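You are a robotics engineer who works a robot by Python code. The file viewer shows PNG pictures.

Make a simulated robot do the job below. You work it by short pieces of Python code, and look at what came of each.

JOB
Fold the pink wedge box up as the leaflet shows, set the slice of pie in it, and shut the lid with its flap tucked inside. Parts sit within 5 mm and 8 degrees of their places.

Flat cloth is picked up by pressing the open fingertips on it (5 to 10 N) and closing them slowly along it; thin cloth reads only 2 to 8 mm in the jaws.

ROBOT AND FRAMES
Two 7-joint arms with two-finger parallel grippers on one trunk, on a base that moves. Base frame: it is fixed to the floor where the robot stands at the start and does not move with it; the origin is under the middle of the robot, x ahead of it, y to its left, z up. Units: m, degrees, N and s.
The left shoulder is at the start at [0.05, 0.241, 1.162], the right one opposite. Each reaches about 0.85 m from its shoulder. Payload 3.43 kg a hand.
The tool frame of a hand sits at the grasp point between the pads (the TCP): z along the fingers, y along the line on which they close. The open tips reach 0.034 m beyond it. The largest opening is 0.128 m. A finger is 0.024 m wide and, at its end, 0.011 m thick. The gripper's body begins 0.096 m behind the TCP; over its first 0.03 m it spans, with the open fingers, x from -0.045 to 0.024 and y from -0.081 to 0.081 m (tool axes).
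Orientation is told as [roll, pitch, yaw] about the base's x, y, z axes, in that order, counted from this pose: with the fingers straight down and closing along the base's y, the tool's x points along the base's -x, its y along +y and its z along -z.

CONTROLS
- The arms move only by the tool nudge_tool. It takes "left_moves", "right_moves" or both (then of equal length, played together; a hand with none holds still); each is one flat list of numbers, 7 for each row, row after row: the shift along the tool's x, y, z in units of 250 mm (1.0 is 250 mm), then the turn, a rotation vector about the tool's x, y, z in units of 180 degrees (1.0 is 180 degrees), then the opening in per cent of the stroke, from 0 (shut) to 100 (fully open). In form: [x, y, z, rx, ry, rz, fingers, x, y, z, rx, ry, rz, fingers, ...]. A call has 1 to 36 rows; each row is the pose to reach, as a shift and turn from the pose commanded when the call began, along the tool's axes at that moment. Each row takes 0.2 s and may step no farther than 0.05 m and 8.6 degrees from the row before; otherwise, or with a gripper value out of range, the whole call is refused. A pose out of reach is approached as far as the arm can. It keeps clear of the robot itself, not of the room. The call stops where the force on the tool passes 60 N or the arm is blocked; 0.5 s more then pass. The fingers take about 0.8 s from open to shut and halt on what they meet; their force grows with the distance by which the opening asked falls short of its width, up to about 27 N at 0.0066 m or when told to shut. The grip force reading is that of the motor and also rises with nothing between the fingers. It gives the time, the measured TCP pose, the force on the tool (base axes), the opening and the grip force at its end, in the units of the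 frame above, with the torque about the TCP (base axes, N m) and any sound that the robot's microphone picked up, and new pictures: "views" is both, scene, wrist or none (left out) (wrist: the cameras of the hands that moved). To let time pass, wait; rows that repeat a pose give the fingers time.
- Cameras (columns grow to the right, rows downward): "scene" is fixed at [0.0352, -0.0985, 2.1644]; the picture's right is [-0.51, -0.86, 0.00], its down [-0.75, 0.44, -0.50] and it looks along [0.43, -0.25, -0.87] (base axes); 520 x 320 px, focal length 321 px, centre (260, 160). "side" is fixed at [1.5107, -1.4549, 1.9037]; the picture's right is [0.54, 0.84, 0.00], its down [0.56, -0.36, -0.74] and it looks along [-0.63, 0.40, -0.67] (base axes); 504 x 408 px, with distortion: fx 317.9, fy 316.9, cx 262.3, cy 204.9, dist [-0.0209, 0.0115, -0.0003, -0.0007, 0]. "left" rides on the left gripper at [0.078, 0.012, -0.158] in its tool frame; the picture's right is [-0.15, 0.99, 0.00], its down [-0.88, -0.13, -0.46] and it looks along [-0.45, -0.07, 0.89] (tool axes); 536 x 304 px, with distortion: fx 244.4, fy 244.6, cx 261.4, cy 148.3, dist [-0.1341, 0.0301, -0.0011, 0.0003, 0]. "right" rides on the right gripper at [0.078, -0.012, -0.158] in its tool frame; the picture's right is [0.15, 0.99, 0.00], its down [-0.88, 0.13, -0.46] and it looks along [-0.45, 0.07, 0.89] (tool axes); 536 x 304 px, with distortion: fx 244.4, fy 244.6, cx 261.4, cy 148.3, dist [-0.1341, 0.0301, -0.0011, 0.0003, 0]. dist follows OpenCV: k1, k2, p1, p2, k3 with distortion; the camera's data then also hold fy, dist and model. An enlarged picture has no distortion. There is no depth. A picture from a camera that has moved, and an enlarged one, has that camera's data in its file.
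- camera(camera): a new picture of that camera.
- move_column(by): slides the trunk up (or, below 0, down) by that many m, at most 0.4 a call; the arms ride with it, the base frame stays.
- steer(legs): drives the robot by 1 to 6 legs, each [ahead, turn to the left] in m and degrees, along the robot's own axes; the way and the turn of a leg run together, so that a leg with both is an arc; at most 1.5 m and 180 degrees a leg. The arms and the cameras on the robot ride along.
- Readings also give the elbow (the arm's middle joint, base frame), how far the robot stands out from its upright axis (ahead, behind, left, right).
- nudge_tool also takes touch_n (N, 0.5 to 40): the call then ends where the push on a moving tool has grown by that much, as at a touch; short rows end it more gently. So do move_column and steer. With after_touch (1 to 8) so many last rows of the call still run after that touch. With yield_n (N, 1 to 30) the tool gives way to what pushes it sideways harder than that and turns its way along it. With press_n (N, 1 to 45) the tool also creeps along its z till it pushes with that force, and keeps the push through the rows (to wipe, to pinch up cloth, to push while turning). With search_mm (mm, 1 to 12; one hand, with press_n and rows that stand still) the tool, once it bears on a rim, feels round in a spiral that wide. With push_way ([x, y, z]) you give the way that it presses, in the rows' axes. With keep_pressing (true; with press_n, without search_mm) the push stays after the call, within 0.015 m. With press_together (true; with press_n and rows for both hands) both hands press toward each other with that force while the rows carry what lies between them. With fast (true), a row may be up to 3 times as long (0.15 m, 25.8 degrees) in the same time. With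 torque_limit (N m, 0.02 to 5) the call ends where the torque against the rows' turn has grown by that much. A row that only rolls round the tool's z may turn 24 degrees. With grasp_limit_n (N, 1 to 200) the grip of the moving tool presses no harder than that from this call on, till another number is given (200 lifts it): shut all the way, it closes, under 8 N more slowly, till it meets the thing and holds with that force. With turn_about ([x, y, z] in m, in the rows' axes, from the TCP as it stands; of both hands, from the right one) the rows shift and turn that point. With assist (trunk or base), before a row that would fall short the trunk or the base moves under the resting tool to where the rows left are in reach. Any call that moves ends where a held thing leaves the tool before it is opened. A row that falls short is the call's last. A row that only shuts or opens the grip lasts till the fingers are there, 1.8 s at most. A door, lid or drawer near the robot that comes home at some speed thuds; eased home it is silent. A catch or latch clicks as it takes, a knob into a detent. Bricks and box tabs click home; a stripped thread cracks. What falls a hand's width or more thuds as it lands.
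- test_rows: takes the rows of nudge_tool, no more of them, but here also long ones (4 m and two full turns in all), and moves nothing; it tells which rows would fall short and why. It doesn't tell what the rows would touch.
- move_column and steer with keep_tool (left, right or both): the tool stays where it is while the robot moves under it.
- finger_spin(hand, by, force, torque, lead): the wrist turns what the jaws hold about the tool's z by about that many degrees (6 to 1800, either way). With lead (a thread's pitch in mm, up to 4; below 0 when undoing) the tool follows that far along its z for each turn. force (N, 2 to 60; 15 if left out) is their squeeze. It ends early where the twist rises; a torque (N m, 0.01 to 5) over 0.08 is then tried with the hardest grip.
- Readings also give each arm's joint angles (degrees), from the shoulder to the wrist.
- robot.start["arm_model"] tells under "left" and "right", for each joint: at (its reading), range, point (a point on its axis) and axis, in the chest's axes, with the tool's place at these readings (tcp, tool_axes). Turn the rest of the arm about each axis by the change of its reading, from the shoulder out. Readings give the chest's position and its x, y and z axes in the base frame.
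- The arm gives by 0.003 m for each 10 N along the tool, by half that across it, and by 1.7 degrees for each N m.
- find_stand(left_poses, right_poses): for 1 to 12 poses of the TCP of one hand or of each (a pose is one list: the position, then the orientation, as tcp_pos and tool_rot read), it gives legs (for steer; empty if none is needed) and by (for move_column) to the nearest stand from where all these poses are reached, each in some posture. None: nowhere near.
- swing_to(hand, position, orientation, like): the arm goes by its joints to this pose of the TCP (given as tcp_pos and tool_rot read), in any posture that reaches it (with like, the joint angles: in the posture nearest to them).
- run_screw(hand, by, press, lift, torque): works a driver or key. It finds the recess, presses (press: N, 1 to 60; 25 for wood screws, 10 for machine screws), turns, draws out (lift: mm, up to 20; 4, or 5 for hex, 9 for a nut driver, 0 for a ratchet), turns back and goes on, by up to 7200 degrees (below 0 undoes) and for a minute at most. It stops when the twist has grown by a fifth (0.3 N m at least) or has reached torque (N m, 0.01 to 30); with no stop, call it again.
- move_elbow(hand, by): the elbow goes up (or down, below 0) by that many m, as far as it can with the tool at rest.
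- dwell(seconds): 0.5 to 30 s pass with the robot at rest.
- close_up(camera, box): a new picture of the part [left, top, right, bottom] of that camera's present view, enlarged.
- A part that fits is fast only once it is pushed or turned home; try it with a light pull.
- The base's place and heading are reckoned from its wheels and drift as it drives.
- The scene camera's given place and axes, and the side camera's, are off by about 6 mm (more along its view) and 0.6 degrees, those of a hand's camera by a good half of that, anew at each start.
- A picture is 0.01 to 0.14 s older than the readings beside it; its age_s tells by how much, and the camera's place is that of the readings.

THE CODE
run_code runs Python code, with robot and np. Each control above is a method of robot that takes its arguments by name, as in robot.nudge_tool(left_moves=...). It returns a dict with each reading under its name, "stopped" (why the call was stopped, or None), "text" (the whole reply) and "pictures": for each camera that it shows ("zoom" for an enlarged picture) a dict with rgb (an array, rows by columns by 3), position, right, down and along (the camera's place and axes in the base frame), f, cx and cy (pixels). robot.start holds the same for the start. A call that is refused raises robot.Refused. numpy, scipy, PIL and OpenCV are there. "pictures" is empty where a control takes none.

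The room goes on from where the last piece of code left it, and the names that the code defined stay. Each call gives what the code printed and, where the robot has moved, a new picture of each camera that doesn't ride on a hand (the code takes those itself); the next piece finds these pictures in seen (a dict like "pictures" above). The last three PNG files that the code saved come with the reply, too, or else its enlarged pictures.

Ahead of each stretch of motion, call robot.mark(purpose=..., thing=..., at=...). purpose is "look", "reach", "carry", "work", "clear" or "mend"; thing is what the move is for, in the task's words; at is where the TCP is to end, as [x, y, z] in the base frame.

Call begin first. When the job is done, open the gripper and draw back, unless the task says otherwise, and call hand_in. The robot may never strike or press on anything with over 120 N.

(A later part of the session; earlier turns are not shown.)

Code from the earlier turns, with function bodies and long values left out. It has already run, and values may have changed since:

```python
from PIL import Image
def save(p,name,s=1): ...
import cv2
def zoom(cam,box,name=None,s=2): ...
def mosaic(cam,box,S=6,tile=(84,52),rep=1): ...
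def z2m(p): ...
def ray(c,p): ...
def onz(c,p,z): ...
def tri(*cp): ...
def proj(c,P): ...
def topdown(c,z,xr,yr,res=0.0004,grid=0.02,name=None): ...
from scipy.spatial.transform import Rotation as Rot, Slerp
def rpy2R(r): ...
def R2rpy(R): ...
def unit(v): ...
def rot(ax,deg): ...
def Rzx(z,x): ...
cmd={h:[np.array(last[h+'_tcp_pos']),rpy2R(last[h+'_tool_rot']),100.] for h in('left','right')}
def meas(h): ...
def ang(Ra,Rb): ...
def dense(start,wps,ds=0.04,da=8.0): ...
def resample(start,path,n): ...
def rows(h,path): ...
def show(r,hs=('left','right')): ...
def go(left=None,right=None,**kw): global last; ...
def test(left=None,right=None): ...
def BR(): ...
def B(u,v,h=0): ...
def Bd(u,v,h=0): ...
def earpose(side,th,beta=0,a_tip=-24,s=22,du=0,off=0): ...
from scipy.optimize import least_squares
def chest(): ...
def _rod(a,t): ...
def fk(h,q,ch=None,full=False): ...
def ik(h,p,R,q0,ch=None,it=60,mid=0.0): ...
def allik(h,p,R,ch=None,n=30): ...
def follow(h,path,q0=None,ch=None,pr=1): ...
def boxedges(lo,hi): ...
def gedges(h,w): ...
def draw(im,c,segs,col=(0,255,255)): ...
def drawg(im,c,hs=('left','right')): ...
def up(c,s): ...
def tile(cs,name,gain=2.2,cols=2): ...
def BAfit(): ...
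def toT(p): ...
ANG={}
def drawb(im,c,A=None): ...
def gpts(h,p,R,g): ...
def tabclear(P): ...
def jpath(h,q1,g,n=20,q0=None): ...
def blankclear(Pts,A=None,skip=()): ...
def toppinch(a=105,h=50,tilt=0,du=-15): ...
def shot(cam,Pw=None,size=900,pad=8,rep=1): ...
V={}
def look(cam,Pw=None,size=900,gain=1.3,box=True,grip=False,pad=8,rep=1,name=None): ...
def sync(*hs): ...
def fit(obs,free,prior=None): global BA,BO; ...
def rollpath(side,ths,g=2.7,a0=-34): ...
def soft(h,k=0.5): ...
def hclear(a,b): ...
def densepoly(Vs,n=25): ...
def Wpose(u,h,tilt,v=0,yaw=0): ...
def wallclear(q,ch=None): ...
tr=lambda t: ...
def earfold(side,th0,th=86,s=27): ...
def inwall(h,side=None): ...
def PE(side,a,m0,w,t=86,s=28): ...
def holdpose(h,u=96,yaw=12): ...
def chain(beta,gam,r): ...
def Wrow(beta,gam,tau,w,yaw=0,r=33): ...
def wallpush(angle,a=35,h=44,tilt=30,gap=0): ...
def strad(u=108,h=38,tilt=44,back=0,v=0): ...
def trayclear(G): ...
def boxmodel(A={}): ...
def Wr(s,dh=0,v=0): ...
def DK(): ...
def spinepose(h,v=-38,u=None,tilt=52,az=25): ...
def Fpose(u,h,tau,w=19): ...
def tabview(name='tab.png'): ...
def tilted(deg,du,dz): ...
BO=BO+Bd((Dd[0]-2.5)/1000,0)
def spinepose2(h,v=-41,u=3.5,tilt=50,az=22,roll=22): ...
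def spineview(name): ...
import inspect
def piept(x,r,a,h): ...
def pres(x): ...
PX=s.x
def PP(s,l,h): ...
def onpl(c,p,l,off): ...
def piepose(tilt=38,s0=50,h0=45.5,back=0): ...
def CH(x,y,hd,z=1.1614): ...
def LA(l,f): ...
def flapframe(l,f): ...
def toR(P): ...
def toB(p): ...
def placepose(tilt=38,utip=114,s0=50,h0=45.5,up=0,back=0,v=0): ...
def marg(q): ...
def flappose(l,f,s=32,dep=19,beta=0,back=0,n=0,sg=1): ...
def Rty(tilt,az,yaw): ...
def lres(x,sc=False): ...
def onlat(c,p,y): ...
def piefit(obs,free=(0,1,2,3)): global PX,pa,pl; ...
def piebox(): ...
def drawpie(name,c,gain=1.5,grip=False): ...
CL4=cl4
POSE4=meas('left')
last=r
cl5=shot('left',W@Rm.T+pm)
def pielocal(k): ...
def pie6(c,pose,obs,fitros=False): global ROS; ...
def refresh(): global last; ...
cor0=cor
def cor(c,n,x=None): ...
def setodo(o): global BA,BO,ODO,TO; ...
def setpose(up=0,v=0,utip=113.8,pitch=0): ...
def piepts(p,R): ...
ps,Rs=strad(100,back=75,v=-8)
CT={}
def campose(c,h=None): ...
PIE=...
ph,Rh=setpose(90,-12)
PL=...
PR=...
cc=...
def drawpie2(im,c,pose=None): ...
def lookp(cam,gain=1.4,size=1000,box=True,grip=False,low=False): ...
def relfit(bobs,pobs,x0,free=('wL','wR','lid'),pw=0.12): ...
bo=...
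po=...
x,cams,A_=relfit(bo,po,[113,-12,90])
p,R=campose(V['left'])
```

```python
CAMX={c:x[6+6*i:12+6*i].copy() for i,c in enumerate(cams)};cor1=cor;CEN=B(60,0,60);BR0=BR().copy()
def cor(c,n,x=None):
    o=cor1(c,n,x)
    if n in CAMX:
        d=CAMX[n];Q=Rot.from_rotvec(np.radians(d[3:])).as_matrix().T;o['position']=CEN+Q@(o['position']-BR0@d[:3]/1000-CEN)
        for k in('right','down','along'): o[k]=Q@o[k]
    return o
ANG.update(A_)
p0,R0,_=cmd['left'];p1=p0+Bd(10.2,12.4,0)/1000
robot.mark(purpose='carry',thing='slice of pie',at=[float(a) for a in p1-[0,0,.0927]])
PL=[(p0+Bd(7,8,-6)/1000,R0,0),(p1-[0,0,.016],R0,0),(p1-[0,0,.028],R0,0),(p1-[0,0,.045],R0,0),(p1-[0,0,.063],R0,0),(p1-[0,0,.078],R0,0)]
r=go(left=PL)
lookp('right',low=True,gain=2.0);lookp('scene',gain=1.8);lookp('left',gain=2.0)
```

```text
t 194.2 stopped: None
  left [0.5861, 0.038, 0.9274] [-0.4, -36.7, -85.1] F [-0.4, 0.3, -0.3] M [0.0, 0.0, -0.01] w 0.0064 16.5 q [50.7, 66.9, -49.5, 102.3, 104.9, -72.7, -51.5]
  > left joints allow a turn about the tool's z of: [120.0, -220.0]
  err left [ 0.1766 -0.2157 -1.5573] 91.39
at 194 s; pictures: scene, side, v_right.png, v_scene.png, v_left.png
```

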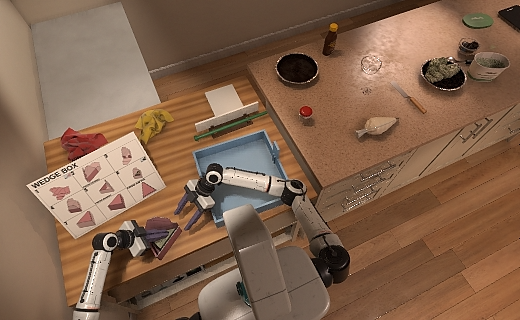

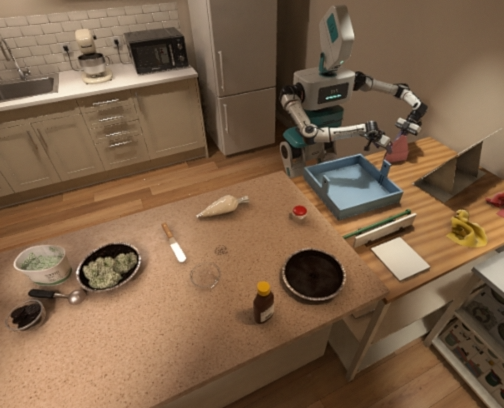

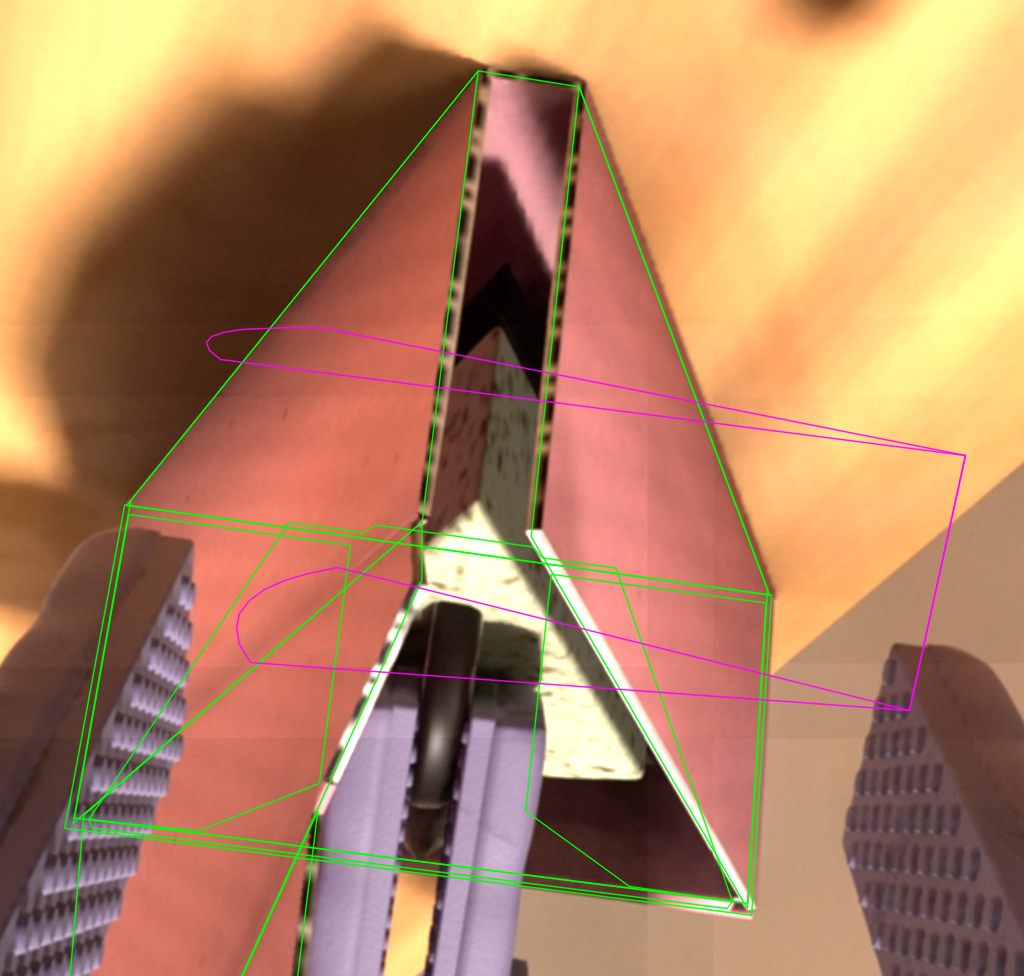

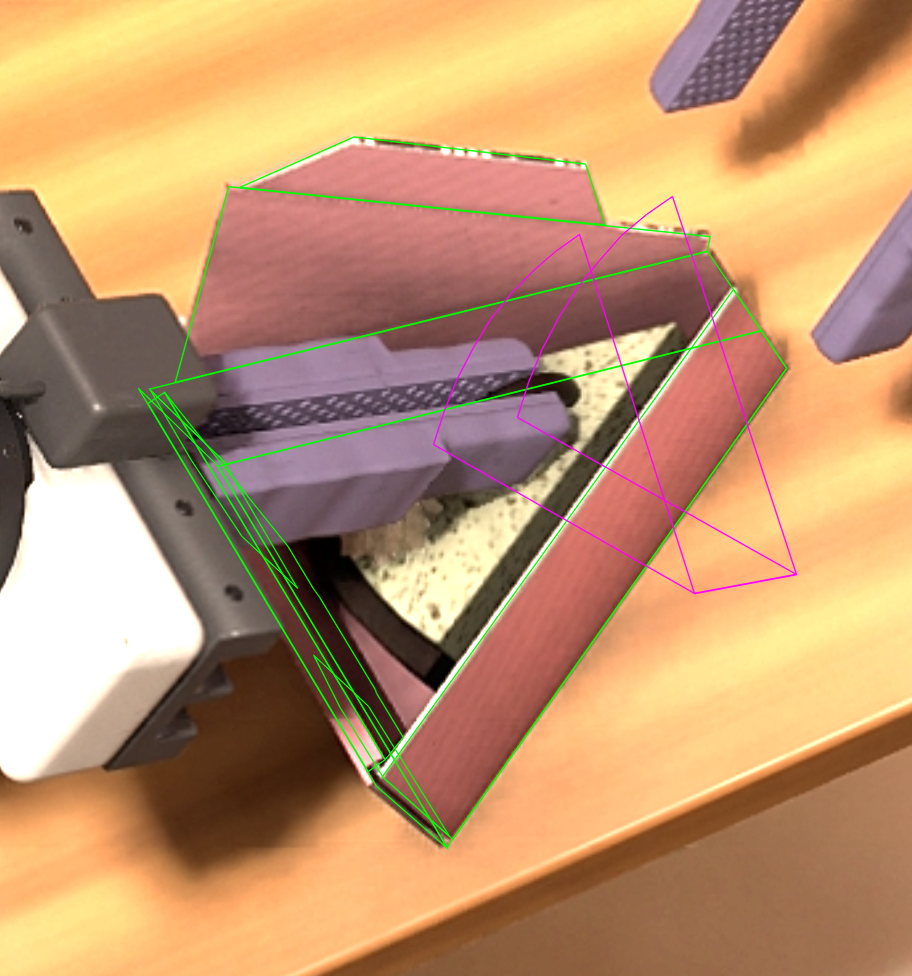

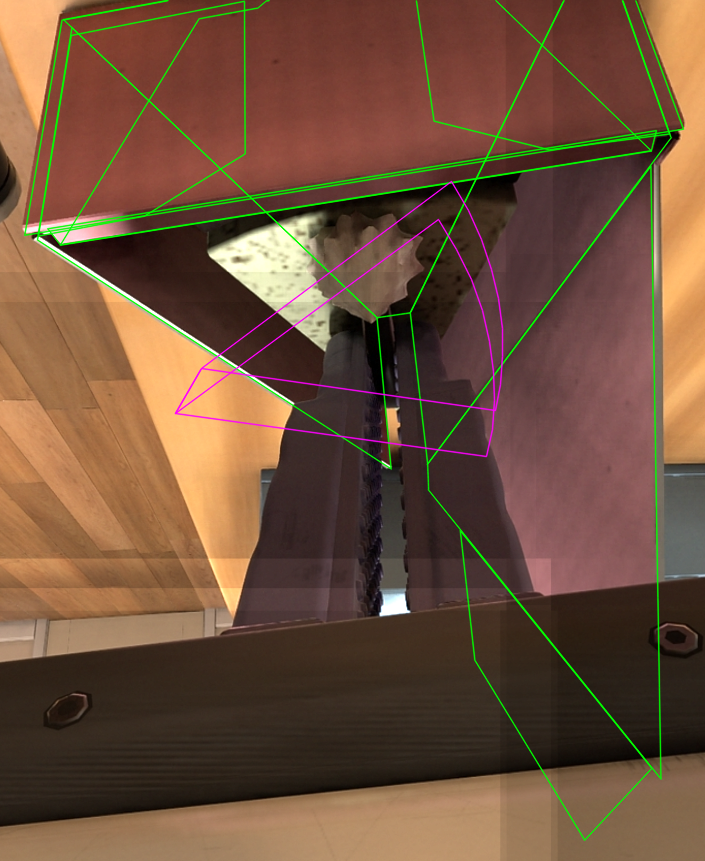

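```python
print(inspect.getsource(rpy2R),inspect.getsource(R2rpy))
R0=np.diag([-1.,1,-1])
print([robot.start[h+'_tool_rot'] for h in('left','right')])
for h in('left','right'):
    c0=robot.start['pictures'][h];Q_=rpy2R(robot.start[h+'_tool_rot']);CT[h]=(CT[h][0],Q_.T@np.stack([c0['right'],c0['down'],c0['along']],1));print(h,ang(meas(h)[1],cmd[h][1]),(meas(h)[0]-cmd[h][0])*1000)
bo=[b for b in bo if b[0]=='scene']+[('right','wL',1,(484,72)),('right','wR',1,(582,84)),('right','wR',2,(535,533)),('right','wL',2,(423,521)),('right','lid',2,(419,586)),('right','wR',3,(747,904)),('right','wR',0,(770,595)),
 ('left','wR',3,(37,238)),('left','sp',1,(61,245)),('left','sp',2,(653,149)),('left','wR',2,(389,467)),('left','back',2,(682,128))]
po=[('scene','tip',(676,323)),('scene','fr',(437,646)),('right','tipb',(505,265)),('right','tip',(476,501)),('right','fr',(644,777)),('left','fr',(208,253)),('left','fl',(517,205)),('left','ros',(371,323))]
x,cams,A_=relfit(bo,po,[113,0,15]);print(toB(meas('left')[0]+meas('left')[1]@PIE[0]))
```

```text
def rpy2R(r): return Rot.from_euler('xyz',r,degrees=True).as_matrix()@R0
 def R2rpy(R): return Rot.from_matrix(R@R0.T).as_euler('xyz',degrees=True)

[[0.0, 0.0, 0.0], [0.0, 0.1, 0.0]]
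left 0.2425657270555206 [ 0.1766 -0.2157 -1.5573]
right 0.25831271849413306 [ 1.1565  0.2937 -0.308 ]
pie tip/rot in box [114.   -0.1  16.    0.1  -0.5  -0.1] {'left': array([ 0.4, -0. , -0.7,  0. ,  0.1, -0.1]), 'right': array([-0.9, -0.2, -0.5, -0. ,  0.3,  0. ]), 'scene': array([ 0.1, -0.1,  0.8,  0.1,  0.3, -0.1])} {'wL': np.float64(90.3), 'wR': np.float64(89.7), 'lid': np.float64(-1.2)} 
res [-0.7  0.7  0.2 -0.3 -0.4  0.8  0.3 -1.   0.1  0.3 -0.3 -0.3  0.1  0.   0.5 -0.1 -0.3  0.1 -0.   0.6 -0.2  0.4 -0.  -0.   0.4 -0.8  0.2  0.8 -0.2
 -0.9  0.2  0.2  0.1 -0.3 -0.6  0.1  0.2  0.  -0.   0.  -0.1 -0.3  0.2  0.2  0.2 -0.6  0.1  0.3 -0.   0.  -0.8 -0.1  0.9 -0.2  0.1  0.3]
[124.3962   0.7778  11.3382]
at 194 s; pictures: none, as the robot has not moved
```

```python
p0,Q0,_=cmd['left']
r=go(left=[(p0-[0,0,d/1000],Q0,0) for d in (5,9,12,14,15.5,17,18.5)],touch_n=2.0)
print((meas('left')[0]-p0)*1000)
lookp('right',low=True,gain=2.0,box=False)
```

```text
t 196.2 stopped: stopped in row 7 (left hand): the force on the tool changed by as much as was asked; the commanded pose now lies on the row's line, as far along as the tool got
  left [0.5849, 0.0383, 0.9137] [-0.4, -36.7, -85.1] F [0.1, -0.3, 0.2] M [-0.01, -0.04, 0.03] w 0.0064 16.4 q [49.1, 66.5, -49.9, 101.7, 104.2, -71.1, -52.7]
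  > left joints allow a turn about the tool's z of: [120.0, -220.0]
  > stopped in row 7 (left hand): the force on the tool changed by as much as was asked; the commanded pose now lies on the row's line, as far along as the tool got
  err left [-1.0234  0.0843  3.2427] 0.24
[ -1.0234   0.0843 -15.2573]
at 196 s; pictures: scene, side, v_right.png
```

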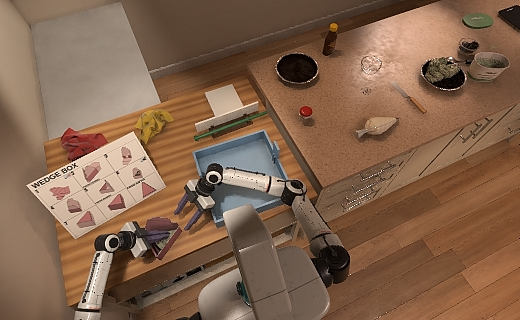

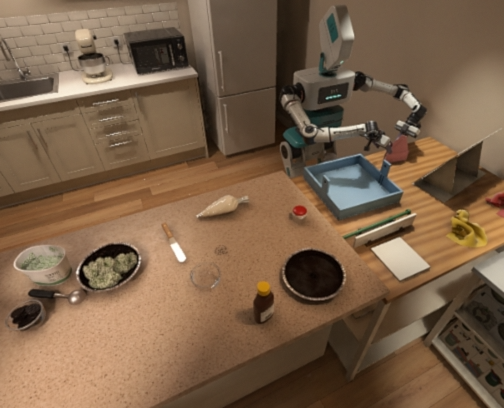

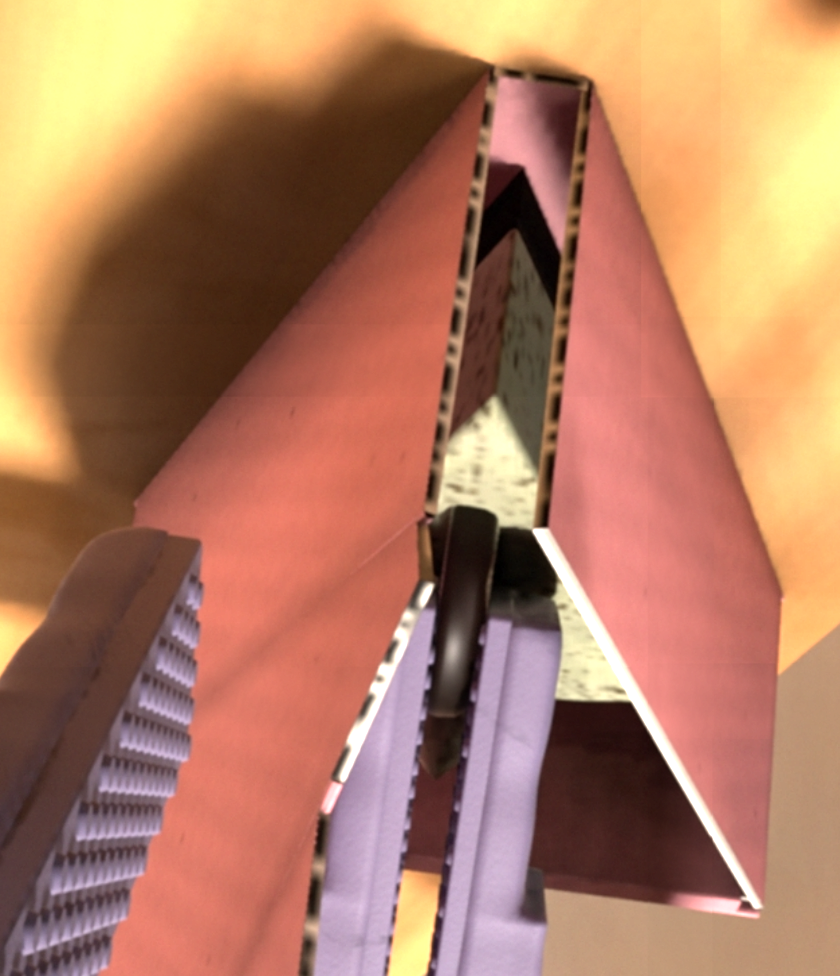

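```python
c=V['right'];print('tip',toB(onz(c,(522,167),BO[2]+.00075)),'floor edge',toB(onz(c,(540,79),BO[2]+.00075)))
cmd['left'][0]=meas('left')[0]+[0.0005,0,0.0012]
HOFF={'left':Bd(8.7,-1.0,-1.5)/1000,'right':Bd(4.5,1.0,0)/1000}
def LF(l,f,g=0,**k):
    p,R=flappose(l,f,sg=-1,**k);return (p+HOFF['left'],R,g)
def RS(g,*a,**k):
    p,R=strad(*a,**k);return (p+HOFF['right'],R,g)
def GP(h,w): return gpts(h,w[0]-HOFF[h],w[1],w[2])
ANG.update(A_);l0=ANG['lid']
p0,Q0,_=cmd['left'];pe,Qe,_=LF(l0,0,back=48)
pa_=p0-Q0[:,2]*0.03+[0,0,0.012];pb_=p0-Q0[:,2]*0.075+[0,0,0.045]
zt=Q0[:,2];sw=Rot.from_rotvec(unit(np.cross(zt,Qe[:,2]))*np.arccos(zt@Qe[:,2]));D=Q0.T@sw.as_matrix().T@Qe;roll=np.degrees(np.arctan2(D[1,0],D[0,0]));roll=roll-360 if roll>0 else roll;print('roll',roll)
N=22;PL=[(p0,Q0,13),(p0-Q0[:,2]*0.008+[0,0,0.004],Q0,13),(pa_,Q0,13)]
for i in range(1,N+1):
    t=i/N;w=1-(1-t)**1.6;c1=pb_+[0,0,0.03];c2=pe-Qe[:,2]*0.012
    PL.append(((1-w)**3*pa_+3*(1-w)**2*w*c1+3*(1-w)*w*w*c2+w**3*pe,Rot.from_rotvec(sw.as_rotvec()*t).as_matrix()@Q0@rot([0,0,1],roll*t),13+5*t))
PR=[tuple(cmd['right'])]*8+dense(cmd['right'],[RS(46,100,back=12)+(len(PL)-8,)])
print([blankclear(GP('left',a))[0] for a in PL]);print([blankclear(GP('right',a))[0] for a in PR],trayclear(GP('right',RS(40,100))))
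LP=[(l0,0),(50,110),(63,107)]
FP=dense(PL[-1],[LF(l0,0)]+[LF(l0+(50-l0)*t,110*t) for t in np.linspace(.1,1,10)]+[LF(57,109),LF(63,107)])
q=follow('left',PL,pr=4);q=follow('left',FP,q,pr=4);print(wallclear(q));test(left=PL,right=PR)
test(left=PL[2::3]+[PL[-1]]+FP)
print([blankclear(GP('right',RS(37,100)),LA(50*t,110*t),skip=('wL','wR','base')) for t in(0,.3,.5,.7,.85,1)],blankclear(GP('right',RS(37,100)),LA(63,107),skip=('wL','wR','base')))
```

```text
tip [113.2725  -0.1348   0.75  ] floor edge [130.8401  -0.5955   0.75  ]
roll -163.22951685631028
[6.5, 8.2, 13.4, 14.5, 14.3, 13.2, 11.4, 9.7, 10.9, 11.5, 12.7, 14.7, 16.6, 17.8, 18.4, 18.6, 18.5, 18.1, 17.4, 16.6, 16.1, 15.9, 16.3, 17.3, 19.0]
[28.1, 28.1, 28.1, 28.1, 28.1, 28.1, 28.1, 28.1, 25.5, 23.1, 21.1, 19.5, 18.4, 17.7, 17.0, 16.3, 15.6, 14.9, 14.1, 13.4, 12.7, 12.0, 11.2, 10.5, 9.2] 28
0 [ 49.  66. -50. 101. 104. -72. -53.] err 0.0000 elbow [0.32 0.34 1.08]
4 [ 58.  69. -47.  99. 111. -82. -37.] err 0.0000 elbow [0.32 0.34 1.11]
8 [ 67.  65. -49.  91. 114. -91.  -8.] err 0.0000 elbow [0.35 0.33 1.12]
12 [ 74.  60. -54.  82. 116. -96.  20.] err 0.0000 elbow [0.37 0.32 1.13]
16 [ 79.  57. -59.  76. 119. -98.  47.] err 0.0000 elbow [0.39 0.3  1.14]
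20 [ 82.  55. -64.  71. 122. -99.  75.] err 0.0000 elbow [0.4  0.3  1.15]
24 [  85.   54.  -68.   67.  125. -100.  102.] err 0.0000 elbow [0.4  0.29 1.15]
0 [ 82.  54. -69.  71. 125. -96. 103.] err 0.0000 elbow [0.4  0.29 1.15]
4 [ 75.  62. -64.  86. 124. -86.  85.] err 0.0000 elbow [0.36 0.32 1.13]
8 [ 66.  72. -59.  99. 124. -75.  56.] err 0.0000 elbow [0.32 0.35 1.13]
12 [ 55.  82. -55. 108. 128. -62.  22.] err 0.0000 elbow [0.27 0.37 1.14]
16 [ 47.  90. -57. 113. 137. -48. -19.] err 0.0000 elbow [0.23 0.38 1.16]
20 [ 45.  95. -65. 115. 151. -38. -67.] err 0.0000 elbow [0.21 0.38 1.18]
23 [ 116.  100. -144.  115.  163.  -35. -101.] err 0.0000 elbow [0.18 0.39 1.13]
95
every row is in reach
every row is in reach
[(7.5, 'lid'), (7.5, 'lid'), (7.5, 'lid'), (7.5, 'lid'), (7.5, 'lid'), (7.5, 'lid')] (7.5, 'lid')
at 196 s; pictures: scene, side
```

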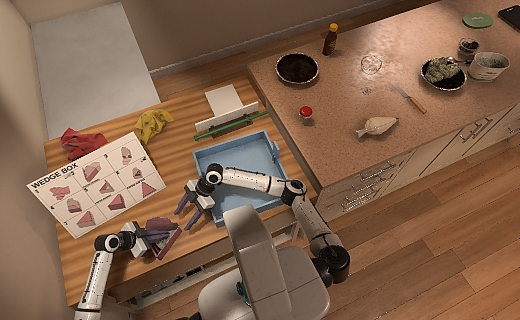

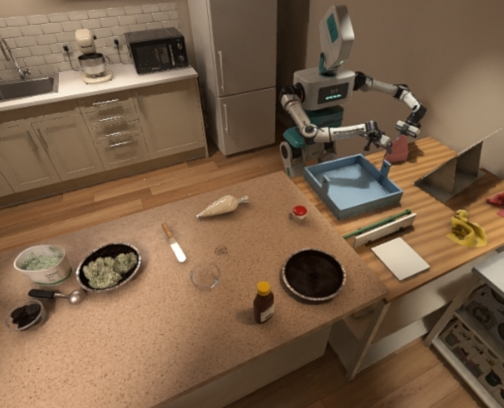

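```python
PL=[(p0,Q0,13),(p0-Q0[:,2]*0.008+[0,0,0.003],Q0,13),(pa_+Bd(-2,-2,0)/1000,Q0,13)];pa2=PL[-1][0]
for i in range(1,N+1):
    t=i/N;w=1-(1-t)**1.6;c1=pb_+[0,0,0.02]+Bd(-12,-10,0)/1000;c2=pe-Qe[:,2]*0.016
    PL.append(((1-w)**3*pa2+3*(1-w)**2*w*c1+3*(1-w)*w*w*c2+w**3*pe,Rot.from_rotvec(sw.as_rotvec()*t).as_matrix()@Q0@rot([0,0,1],roll*t),13+5*t))
print([blankclear(GP('left',a))[0] for a in PL])
robot.mark(purpose='clear',thing='slice of pie',at=[float(a) for a in pa2])
r=go(left=PL[:3],grasp_limit_n=200)
assert not r['stopped']
robot.mark(purpose='reach',thing='flap of the lid',at=[float(a) for a in LF(l0,0)[0]])
PR=dense(cmd['right'],[RS(46,100,back=12)+(len(PL)-3,)])
r=go(left=PL[3:],right=PR)
def drawg2(im,c):
    for h in('left','right'):
        p,R=meas(h);p=p-HOFF[h];w=last[h+'_width']
        for a,b in boxedges([-.011,w/2,-.004],[.011,w/2+.011,.033])+boxedges([-.011,-w/2-.011,-.004],[.011,-w/2,.033]):
            U=proj(c,np.array([a,b])@R.T+p).round().astype(int);cv2.line(im,tuple(U[0].tolist()),tuple(U[1].tolist()),(0,255,255),1,cv2.LINE_AA)
def lk(cam,gain=1.6,size=1000,box=True,grip=True,pad=14,keys=None):
    M=boxmodel(ANG);c=shot(cam,np.vstack([v for k,v in M.items() if keys is None or k in keys]),size,pad);V[cam]=c;im=cv2.convertScaleAbs(c['rgb'],alpha=gain)
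    if box: drawb(im,c)
    if grip: drawg2(im,c)
    Image.fromarray(im).save('v_'+cam+'.png')
lk('right');lk('scene');lk('left')
```

```text
[6.5, 8.2, 16.0, 19.2, 20.3, 19.8, 18.3, 16.9, 17.4, 17.8, 17.3, 17.7, 18.6, 19.5, 20.1, 20.1, 19.8, 19.3, 18.5, 17.5, 16.7, 16.3, 16.5, 17.4, 19.0]
t 197.7 stopped: None
  left [0.5803, 0.0585, 0.9508] [-0.4, -36.7, -85.1] F [0.1, 0.6, 0.2] M [0.01, 0.01, -0.04] w 0.0164 0.1 q [51.4, 69.8, -47.0, 102.2, 107.9, -75.7, -52.8]
  > left joints allow a turn about the tool's z of: [120.0, -220.0]
  err left [-1.6792  0.559  -0.191 ] 0.24
t 202.6 stopped: None
  left [0.6317, 0.0585, 1.0549] [1.5, 44.2, 73.6] F [0.2, 0.2, -0.6] M [-0.02, 0.02, 0.0] w 0.0222 0.1 q [80.1, 52.3, -60.3, 67.1, 120.9, -102.9, 103.5]
  right [0.5935, -0.042, 0.911] [0.3, -44.0, 94.8] F [0.0, 0.0, 0.7] M [-0.04, -0.02, -0.02] w 0.0581 0.0 q [67.8, 1.1, -69.5, 64.8, 93.4, -66.7, -49.0]
  > left joints allow a turn about the tool's z of: [280.0, -70.0]
  > right joints allow a turn about the tool's z of: [220.0, -120.0]
  err left [-0.0012 -1.0022 -1.0594] 0.27
  err right [ 1.0278 -0.2341 -1.2896] 0.37
at 203 s; pictures: scene, side, v_right.png, v_scene.png, v_left.png
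```

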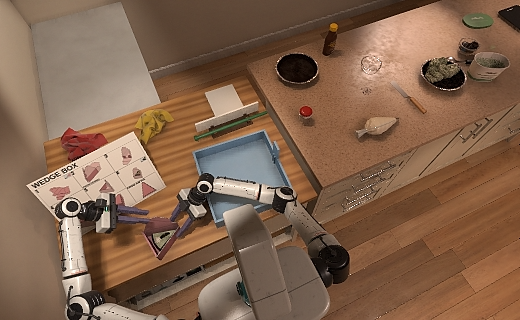

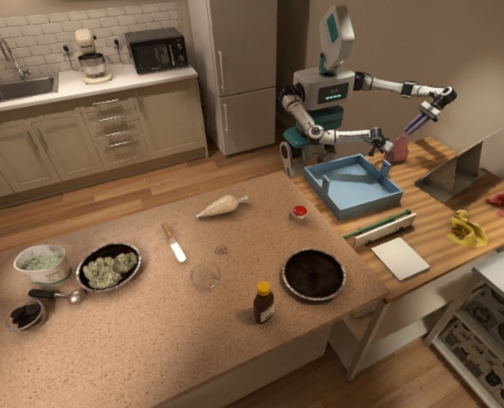

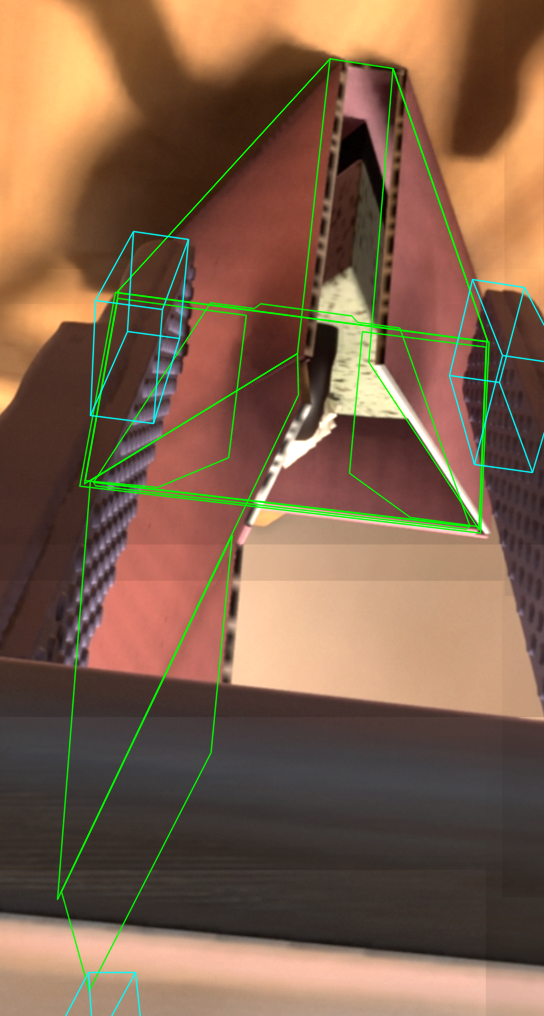

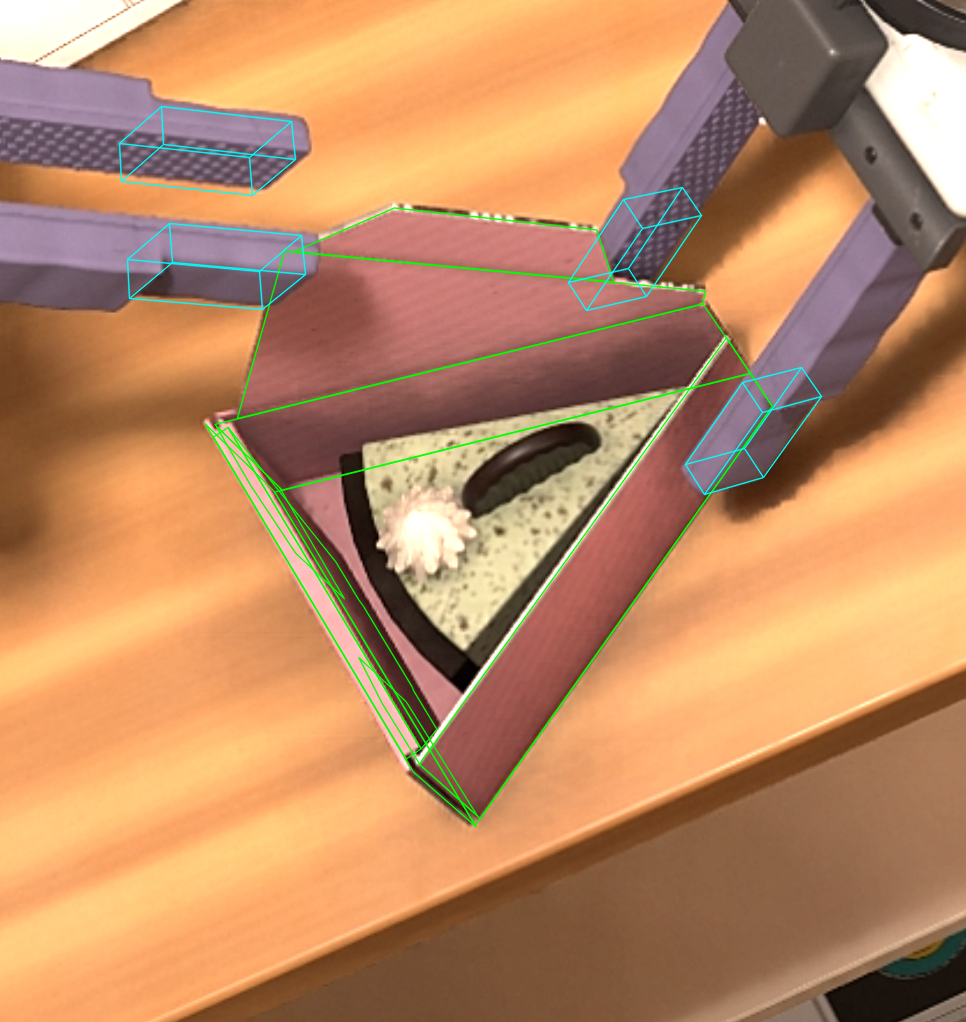

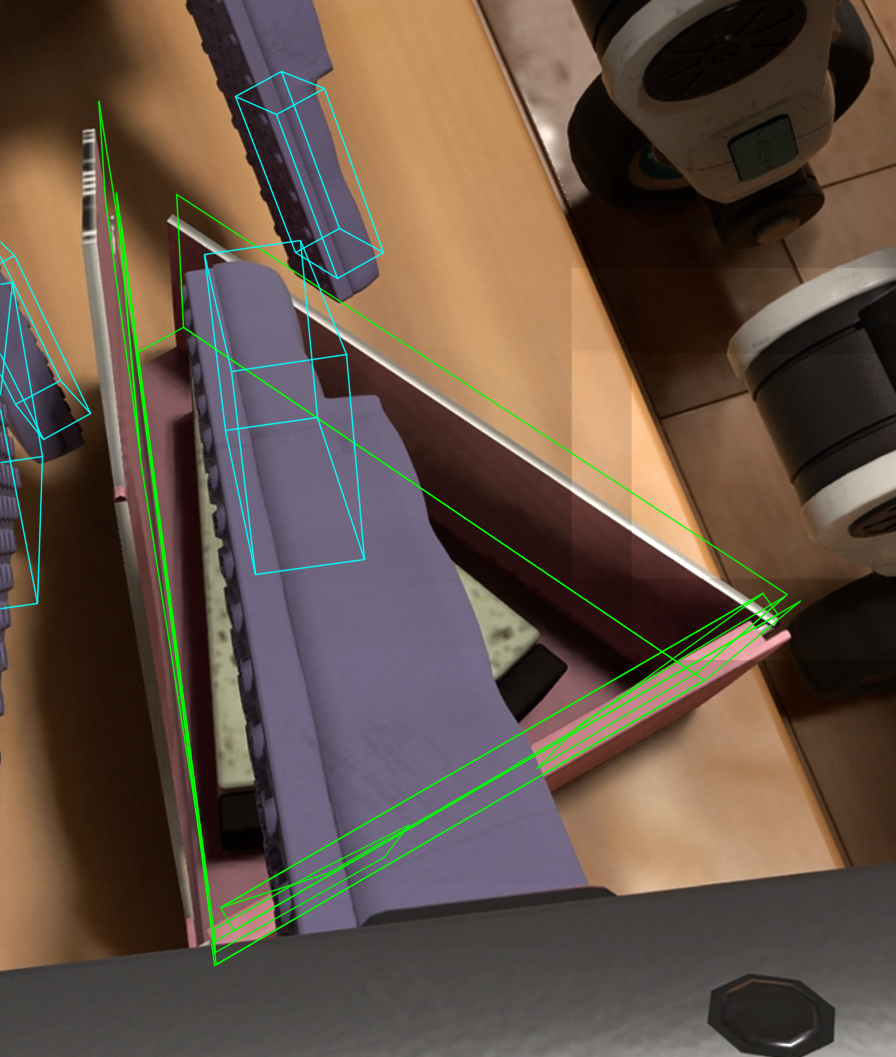

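```python
def toolof(c):   # tool pose that belongs to a corrected hand camera
    raw=c['raw'];c0=cor0(raw,c['name']);p,R=campose(c);M0_=np.stack([c0['right'],c0['down'],c0['along']],1);M1=np.stack([c['right'],c['down'],c['along']],1)
    Q=Rot.from_matrix(M1@M0_.T).as_matrix();return c['position']+Q@(p-c0['position']),Q@R
def toolfit(h,obs,free=(),rw=1.5):
    c=V[h];p,R=toolof(c)
    def res(x):
        A={**ANG,**{k:ANG.get(k,0)+x[6+i] for i,k in enumerate(free)}};M=boxmodel(A);res.A=A;Q=Rot.from_rotvec(np.radians(x[3:6])).as_matrix();r=[]
        for pn,i,px in obs:
            if isinstance(i,tuple):
                a,b=[p+Q.T@(M[pn][j]-p-x[:3]/1000) for j in i];o,d=ray(c,px);r.append((a-o)@unit(np.cross(d,b-a))*1000);continue
            W=p+Q.T@(M[pn][i]-p-x[:3]/1000);r+=list((proj(c,W)[0]-px)*((W-c['position'])@c['along'])/c['f']*1000)
        res.n=len(r);return np.r_[r,x[:3]*.02,x[3:6]*rw,x[6:]*.05]
    s=least_squares(res,np.zeros(6+len(free)));res(s.x);pt,Rt=p+s.x[:3]/1000,Rot.from_rotvec(np.radians(s.x[3:6])).as_matrix()@R
    print(h,'cmd-true (box axes)',(BR().T@(cmd[h][0]-pt)*1000).round(1),np.degrees(BR().T@Rot.from_matrix(cmd[h][1]@Rt.T).as_rotvec()).round(1),{k:round(res.A[k],1) for k in free},'res',s.fun[:res.n].round(1));return pt,Rt,res.A
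tl=toolfit('left',[('flap',2,(89,131)),('flap',1,(90,241)),('lid',3,(121,497)),('wR',2,(171,218)),('wR',3,(775,623)),('back',1,(788,635)),('lid',0,(190,915))],('lid',))
tr=toolfit('right',[('wL',1,(342,63)),('wR',1,(403,70)),('wR',2,(381,367)),('wL',2,(309,357)),('lid',2,(306,408)),('wR',3,(486,529)),('flap',3,(241,541))],('wL','wR'))
```

```text
left cmd-true (box axes) [ 6.   0.7 -2.4] [ 0.5  0.  -0.6] {'lid': np.float64(-1.2)} res [-0.  -0.  -0.1 -0.3  0.1  0.2 -0.2 -0.  -0.2  0.4 -0.2 -0.5  0.6  0.3]
right cmd-true (box axes) [ 5.6 -0.5  1.4] [ 0.9 -0.2 -0.6] {'wL': np.float64(89.9), 'wR': np.float64(89.8)} res [-0.3 -0.2  0.2  0.3 -0.   0.3 -0.3  0.4  0.4 -1.2  0.   0.3 -0.   0.1]
at 203 s; pictures: none, as the robot has not moved
```

```python
def settrue(h,t):
    HOFF[h]=meas(h)[0]-t[0];cmd[h][0]=t[0]+HOFF[h];cmd[h][1]=t[1]
settrue('left',tl);settrue('right',tr);ANG['lid']=l0=-1.2
PL=dense(cmd['left'],[LF(l0,0,15,dep=18.5)+(4,),LF(l0,0,0,dep=18.5)])
PR=dense(cmd['right'],[RS(42,100)+(4,),RS(42,100)])
r=go(left=PL,right=PR)
robot.mark(purpose='reach',thing='pink wedge box',at=[float(a) for a in RS(30,100)[0]])
r=go(right=[RS(31,100)],grasp_limit_n=9);show(r,('left',))
lk('right');lk('scene');lk('left')
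```

```text
t 204.5 stopped: None
  left [0.623, 0.0318, 1.0199] [0.7, 43.8, 72.4] F [0.2, 0.9, 0.4] M [0.04, 0.04, -0.04] w 0.001 27.0 q [77.0, 53.4, -63.4, 73.8, 121.6, -95.5, 103.9]
  right [0.5917, -0.0355, 0.9056] [-1.3, -43.8, 95.5] F [0.3, -0.6, 0.0] M [-0.01, 0.02, -0.01] w 0.0541 0.0 q [67.3, 0.8, -70.1, 65.8, 91.6, -65.0, -47.9]
  > left joints allow a turn about the tool's z of: [280.0, -70.0]
  > right joints allow a turn about the tool's z of: [220.0, -120.0]
  err left [0.1699 1.751  0.7725] 0.81
  err right [ 0.3182 -0.5639  1.842 ] 1.19
t 206.0 stopped: None
  right [0.5921, -0.0358, 0.9055] [-1.3, -43.8, 95.6] F [1.2, 0.3, 0.4] M [-0.01, -0.01, 0.02] w 0.0427 7.9 q [67.3, 0.8, -70.1, 65.8, 91.6, -65.0, -48.0]
  > left_mean force: [-0.34, 0.33, 0.07]
  > right_mean force: [0.1, -0.32, 0.11]
  > right joints allow a turn about the tool's z of: [220.0, -120.0]
  err right [ 0.7182 -0.8639  1.742 ] 1.14
t 206.0 stopped: None
  left [0.6229, 0.0317, 1.0199] [0.8, 43.8, 72.6] F [-0.5, 0.8, 0.2] M [0.04, 0.07, -0.06] w 0.001 26.8 q [77.0, 53.2, -63.5, 73.7, 121.7, -95.7, 103.8]
  > left_mean force: [-0.34, 0.33, 0.07]
  > right_mean force: [0.1, -0.32, 0.11]
  > right joints allow a turn about the tool's z of: [220.0, -120.0]
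at 206 s; pictures: scene, side, v_right.png, v_scene.png, v_left.png
```

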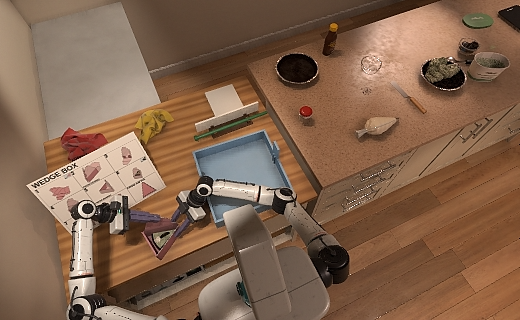

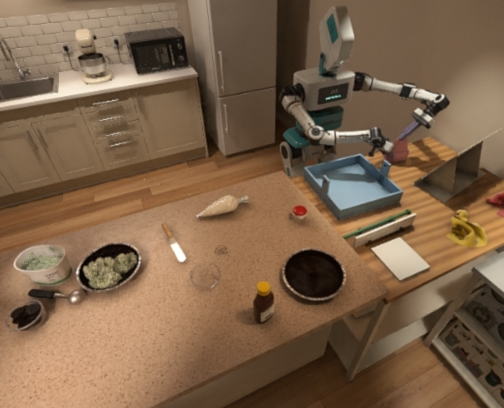

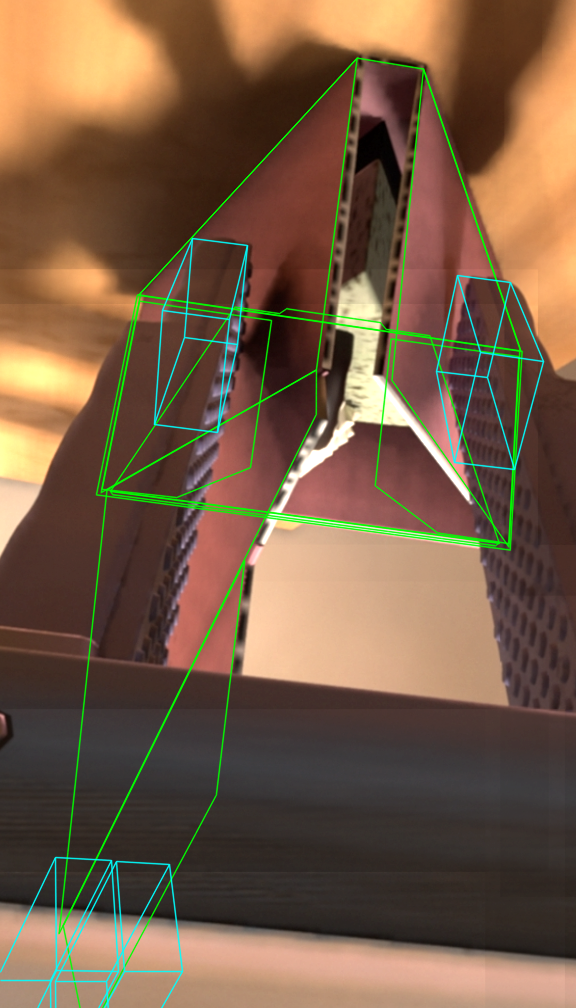

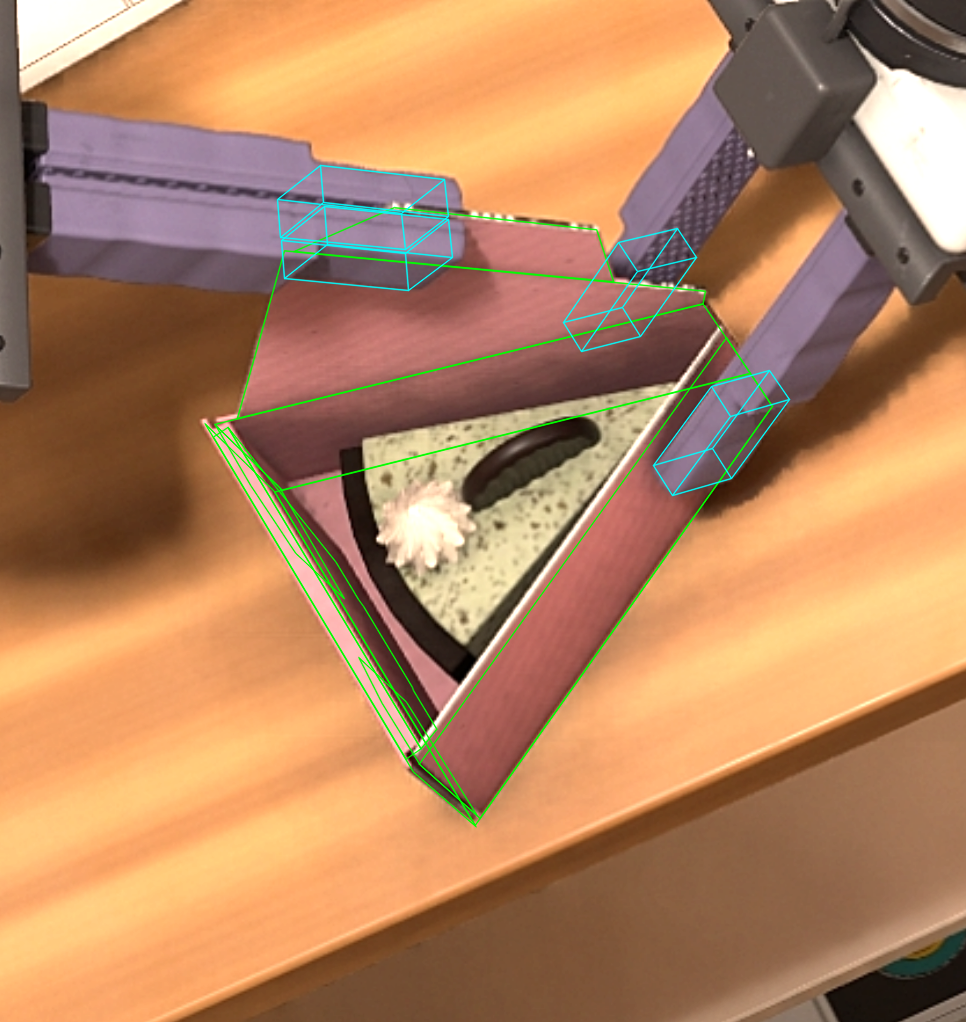

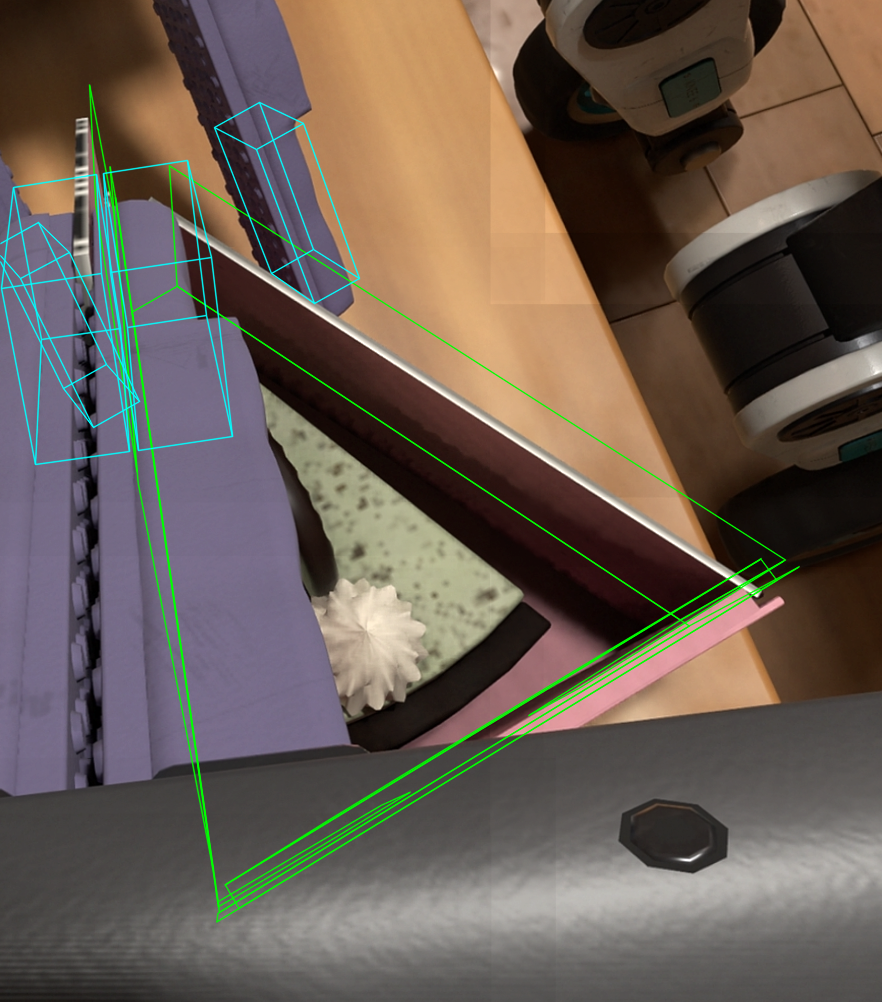

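```python
robot.mark(purpose='work',thing='lid and its flap',at=[float(a) for a in LF(63,108,dep=18.5)[0]])
def fold(a,b,n): return [LF(a[0]+(b[0]-a[0])*t,a[1]+(b[1]-a[1])*t,dep=18.5) for t in np.linspace(0,1,n+1)[1:]]
PL=dense(cmd['left'],fold((l0,0),(26,60),11));print(len(PL));test(left=PL)
r=go(left=PL);show(r,('right',));print(r['left_elbow'])
lk('right');lk('scene');lk('left')
```

```text
11
every row is in reach
t 208.6 stopped: None
  left [0.5627, 0.0578, 0.9937] [-50.0, -4.9, 3.1] F [-2.6, 0.5, 4.0] M [-0.22, 0.06, -0.05] w 0.001 27.4 q [51.5, 80.7, -50.9, 105.9, 127.5, -64.1, 21.6]
  > left joints allow a turn about the tool's z of: [200.0, -150.0]
  err left [ 0.1032  1.787  -0.4528] 1.09
t 208.6 stopped: None
  right [0.5918, -0.0357, 0.9055] [-1.1, -43.6, 95.4] F [2.0, -0.9, 0.0] M [-0.04, 0.03, -0.07] w 0.0424 7.8 q [67.0, 0.8, -70.3, 65.7, 91.4, -64.7, -47.9]
  > left joints allow a turn about the tool's z of: [200.0, -150.0]
[0.2703, 0.3707, 1.1343]
at 209 s; pictures: scene, side, v_right.png, v_scene.png, v_left.png
```

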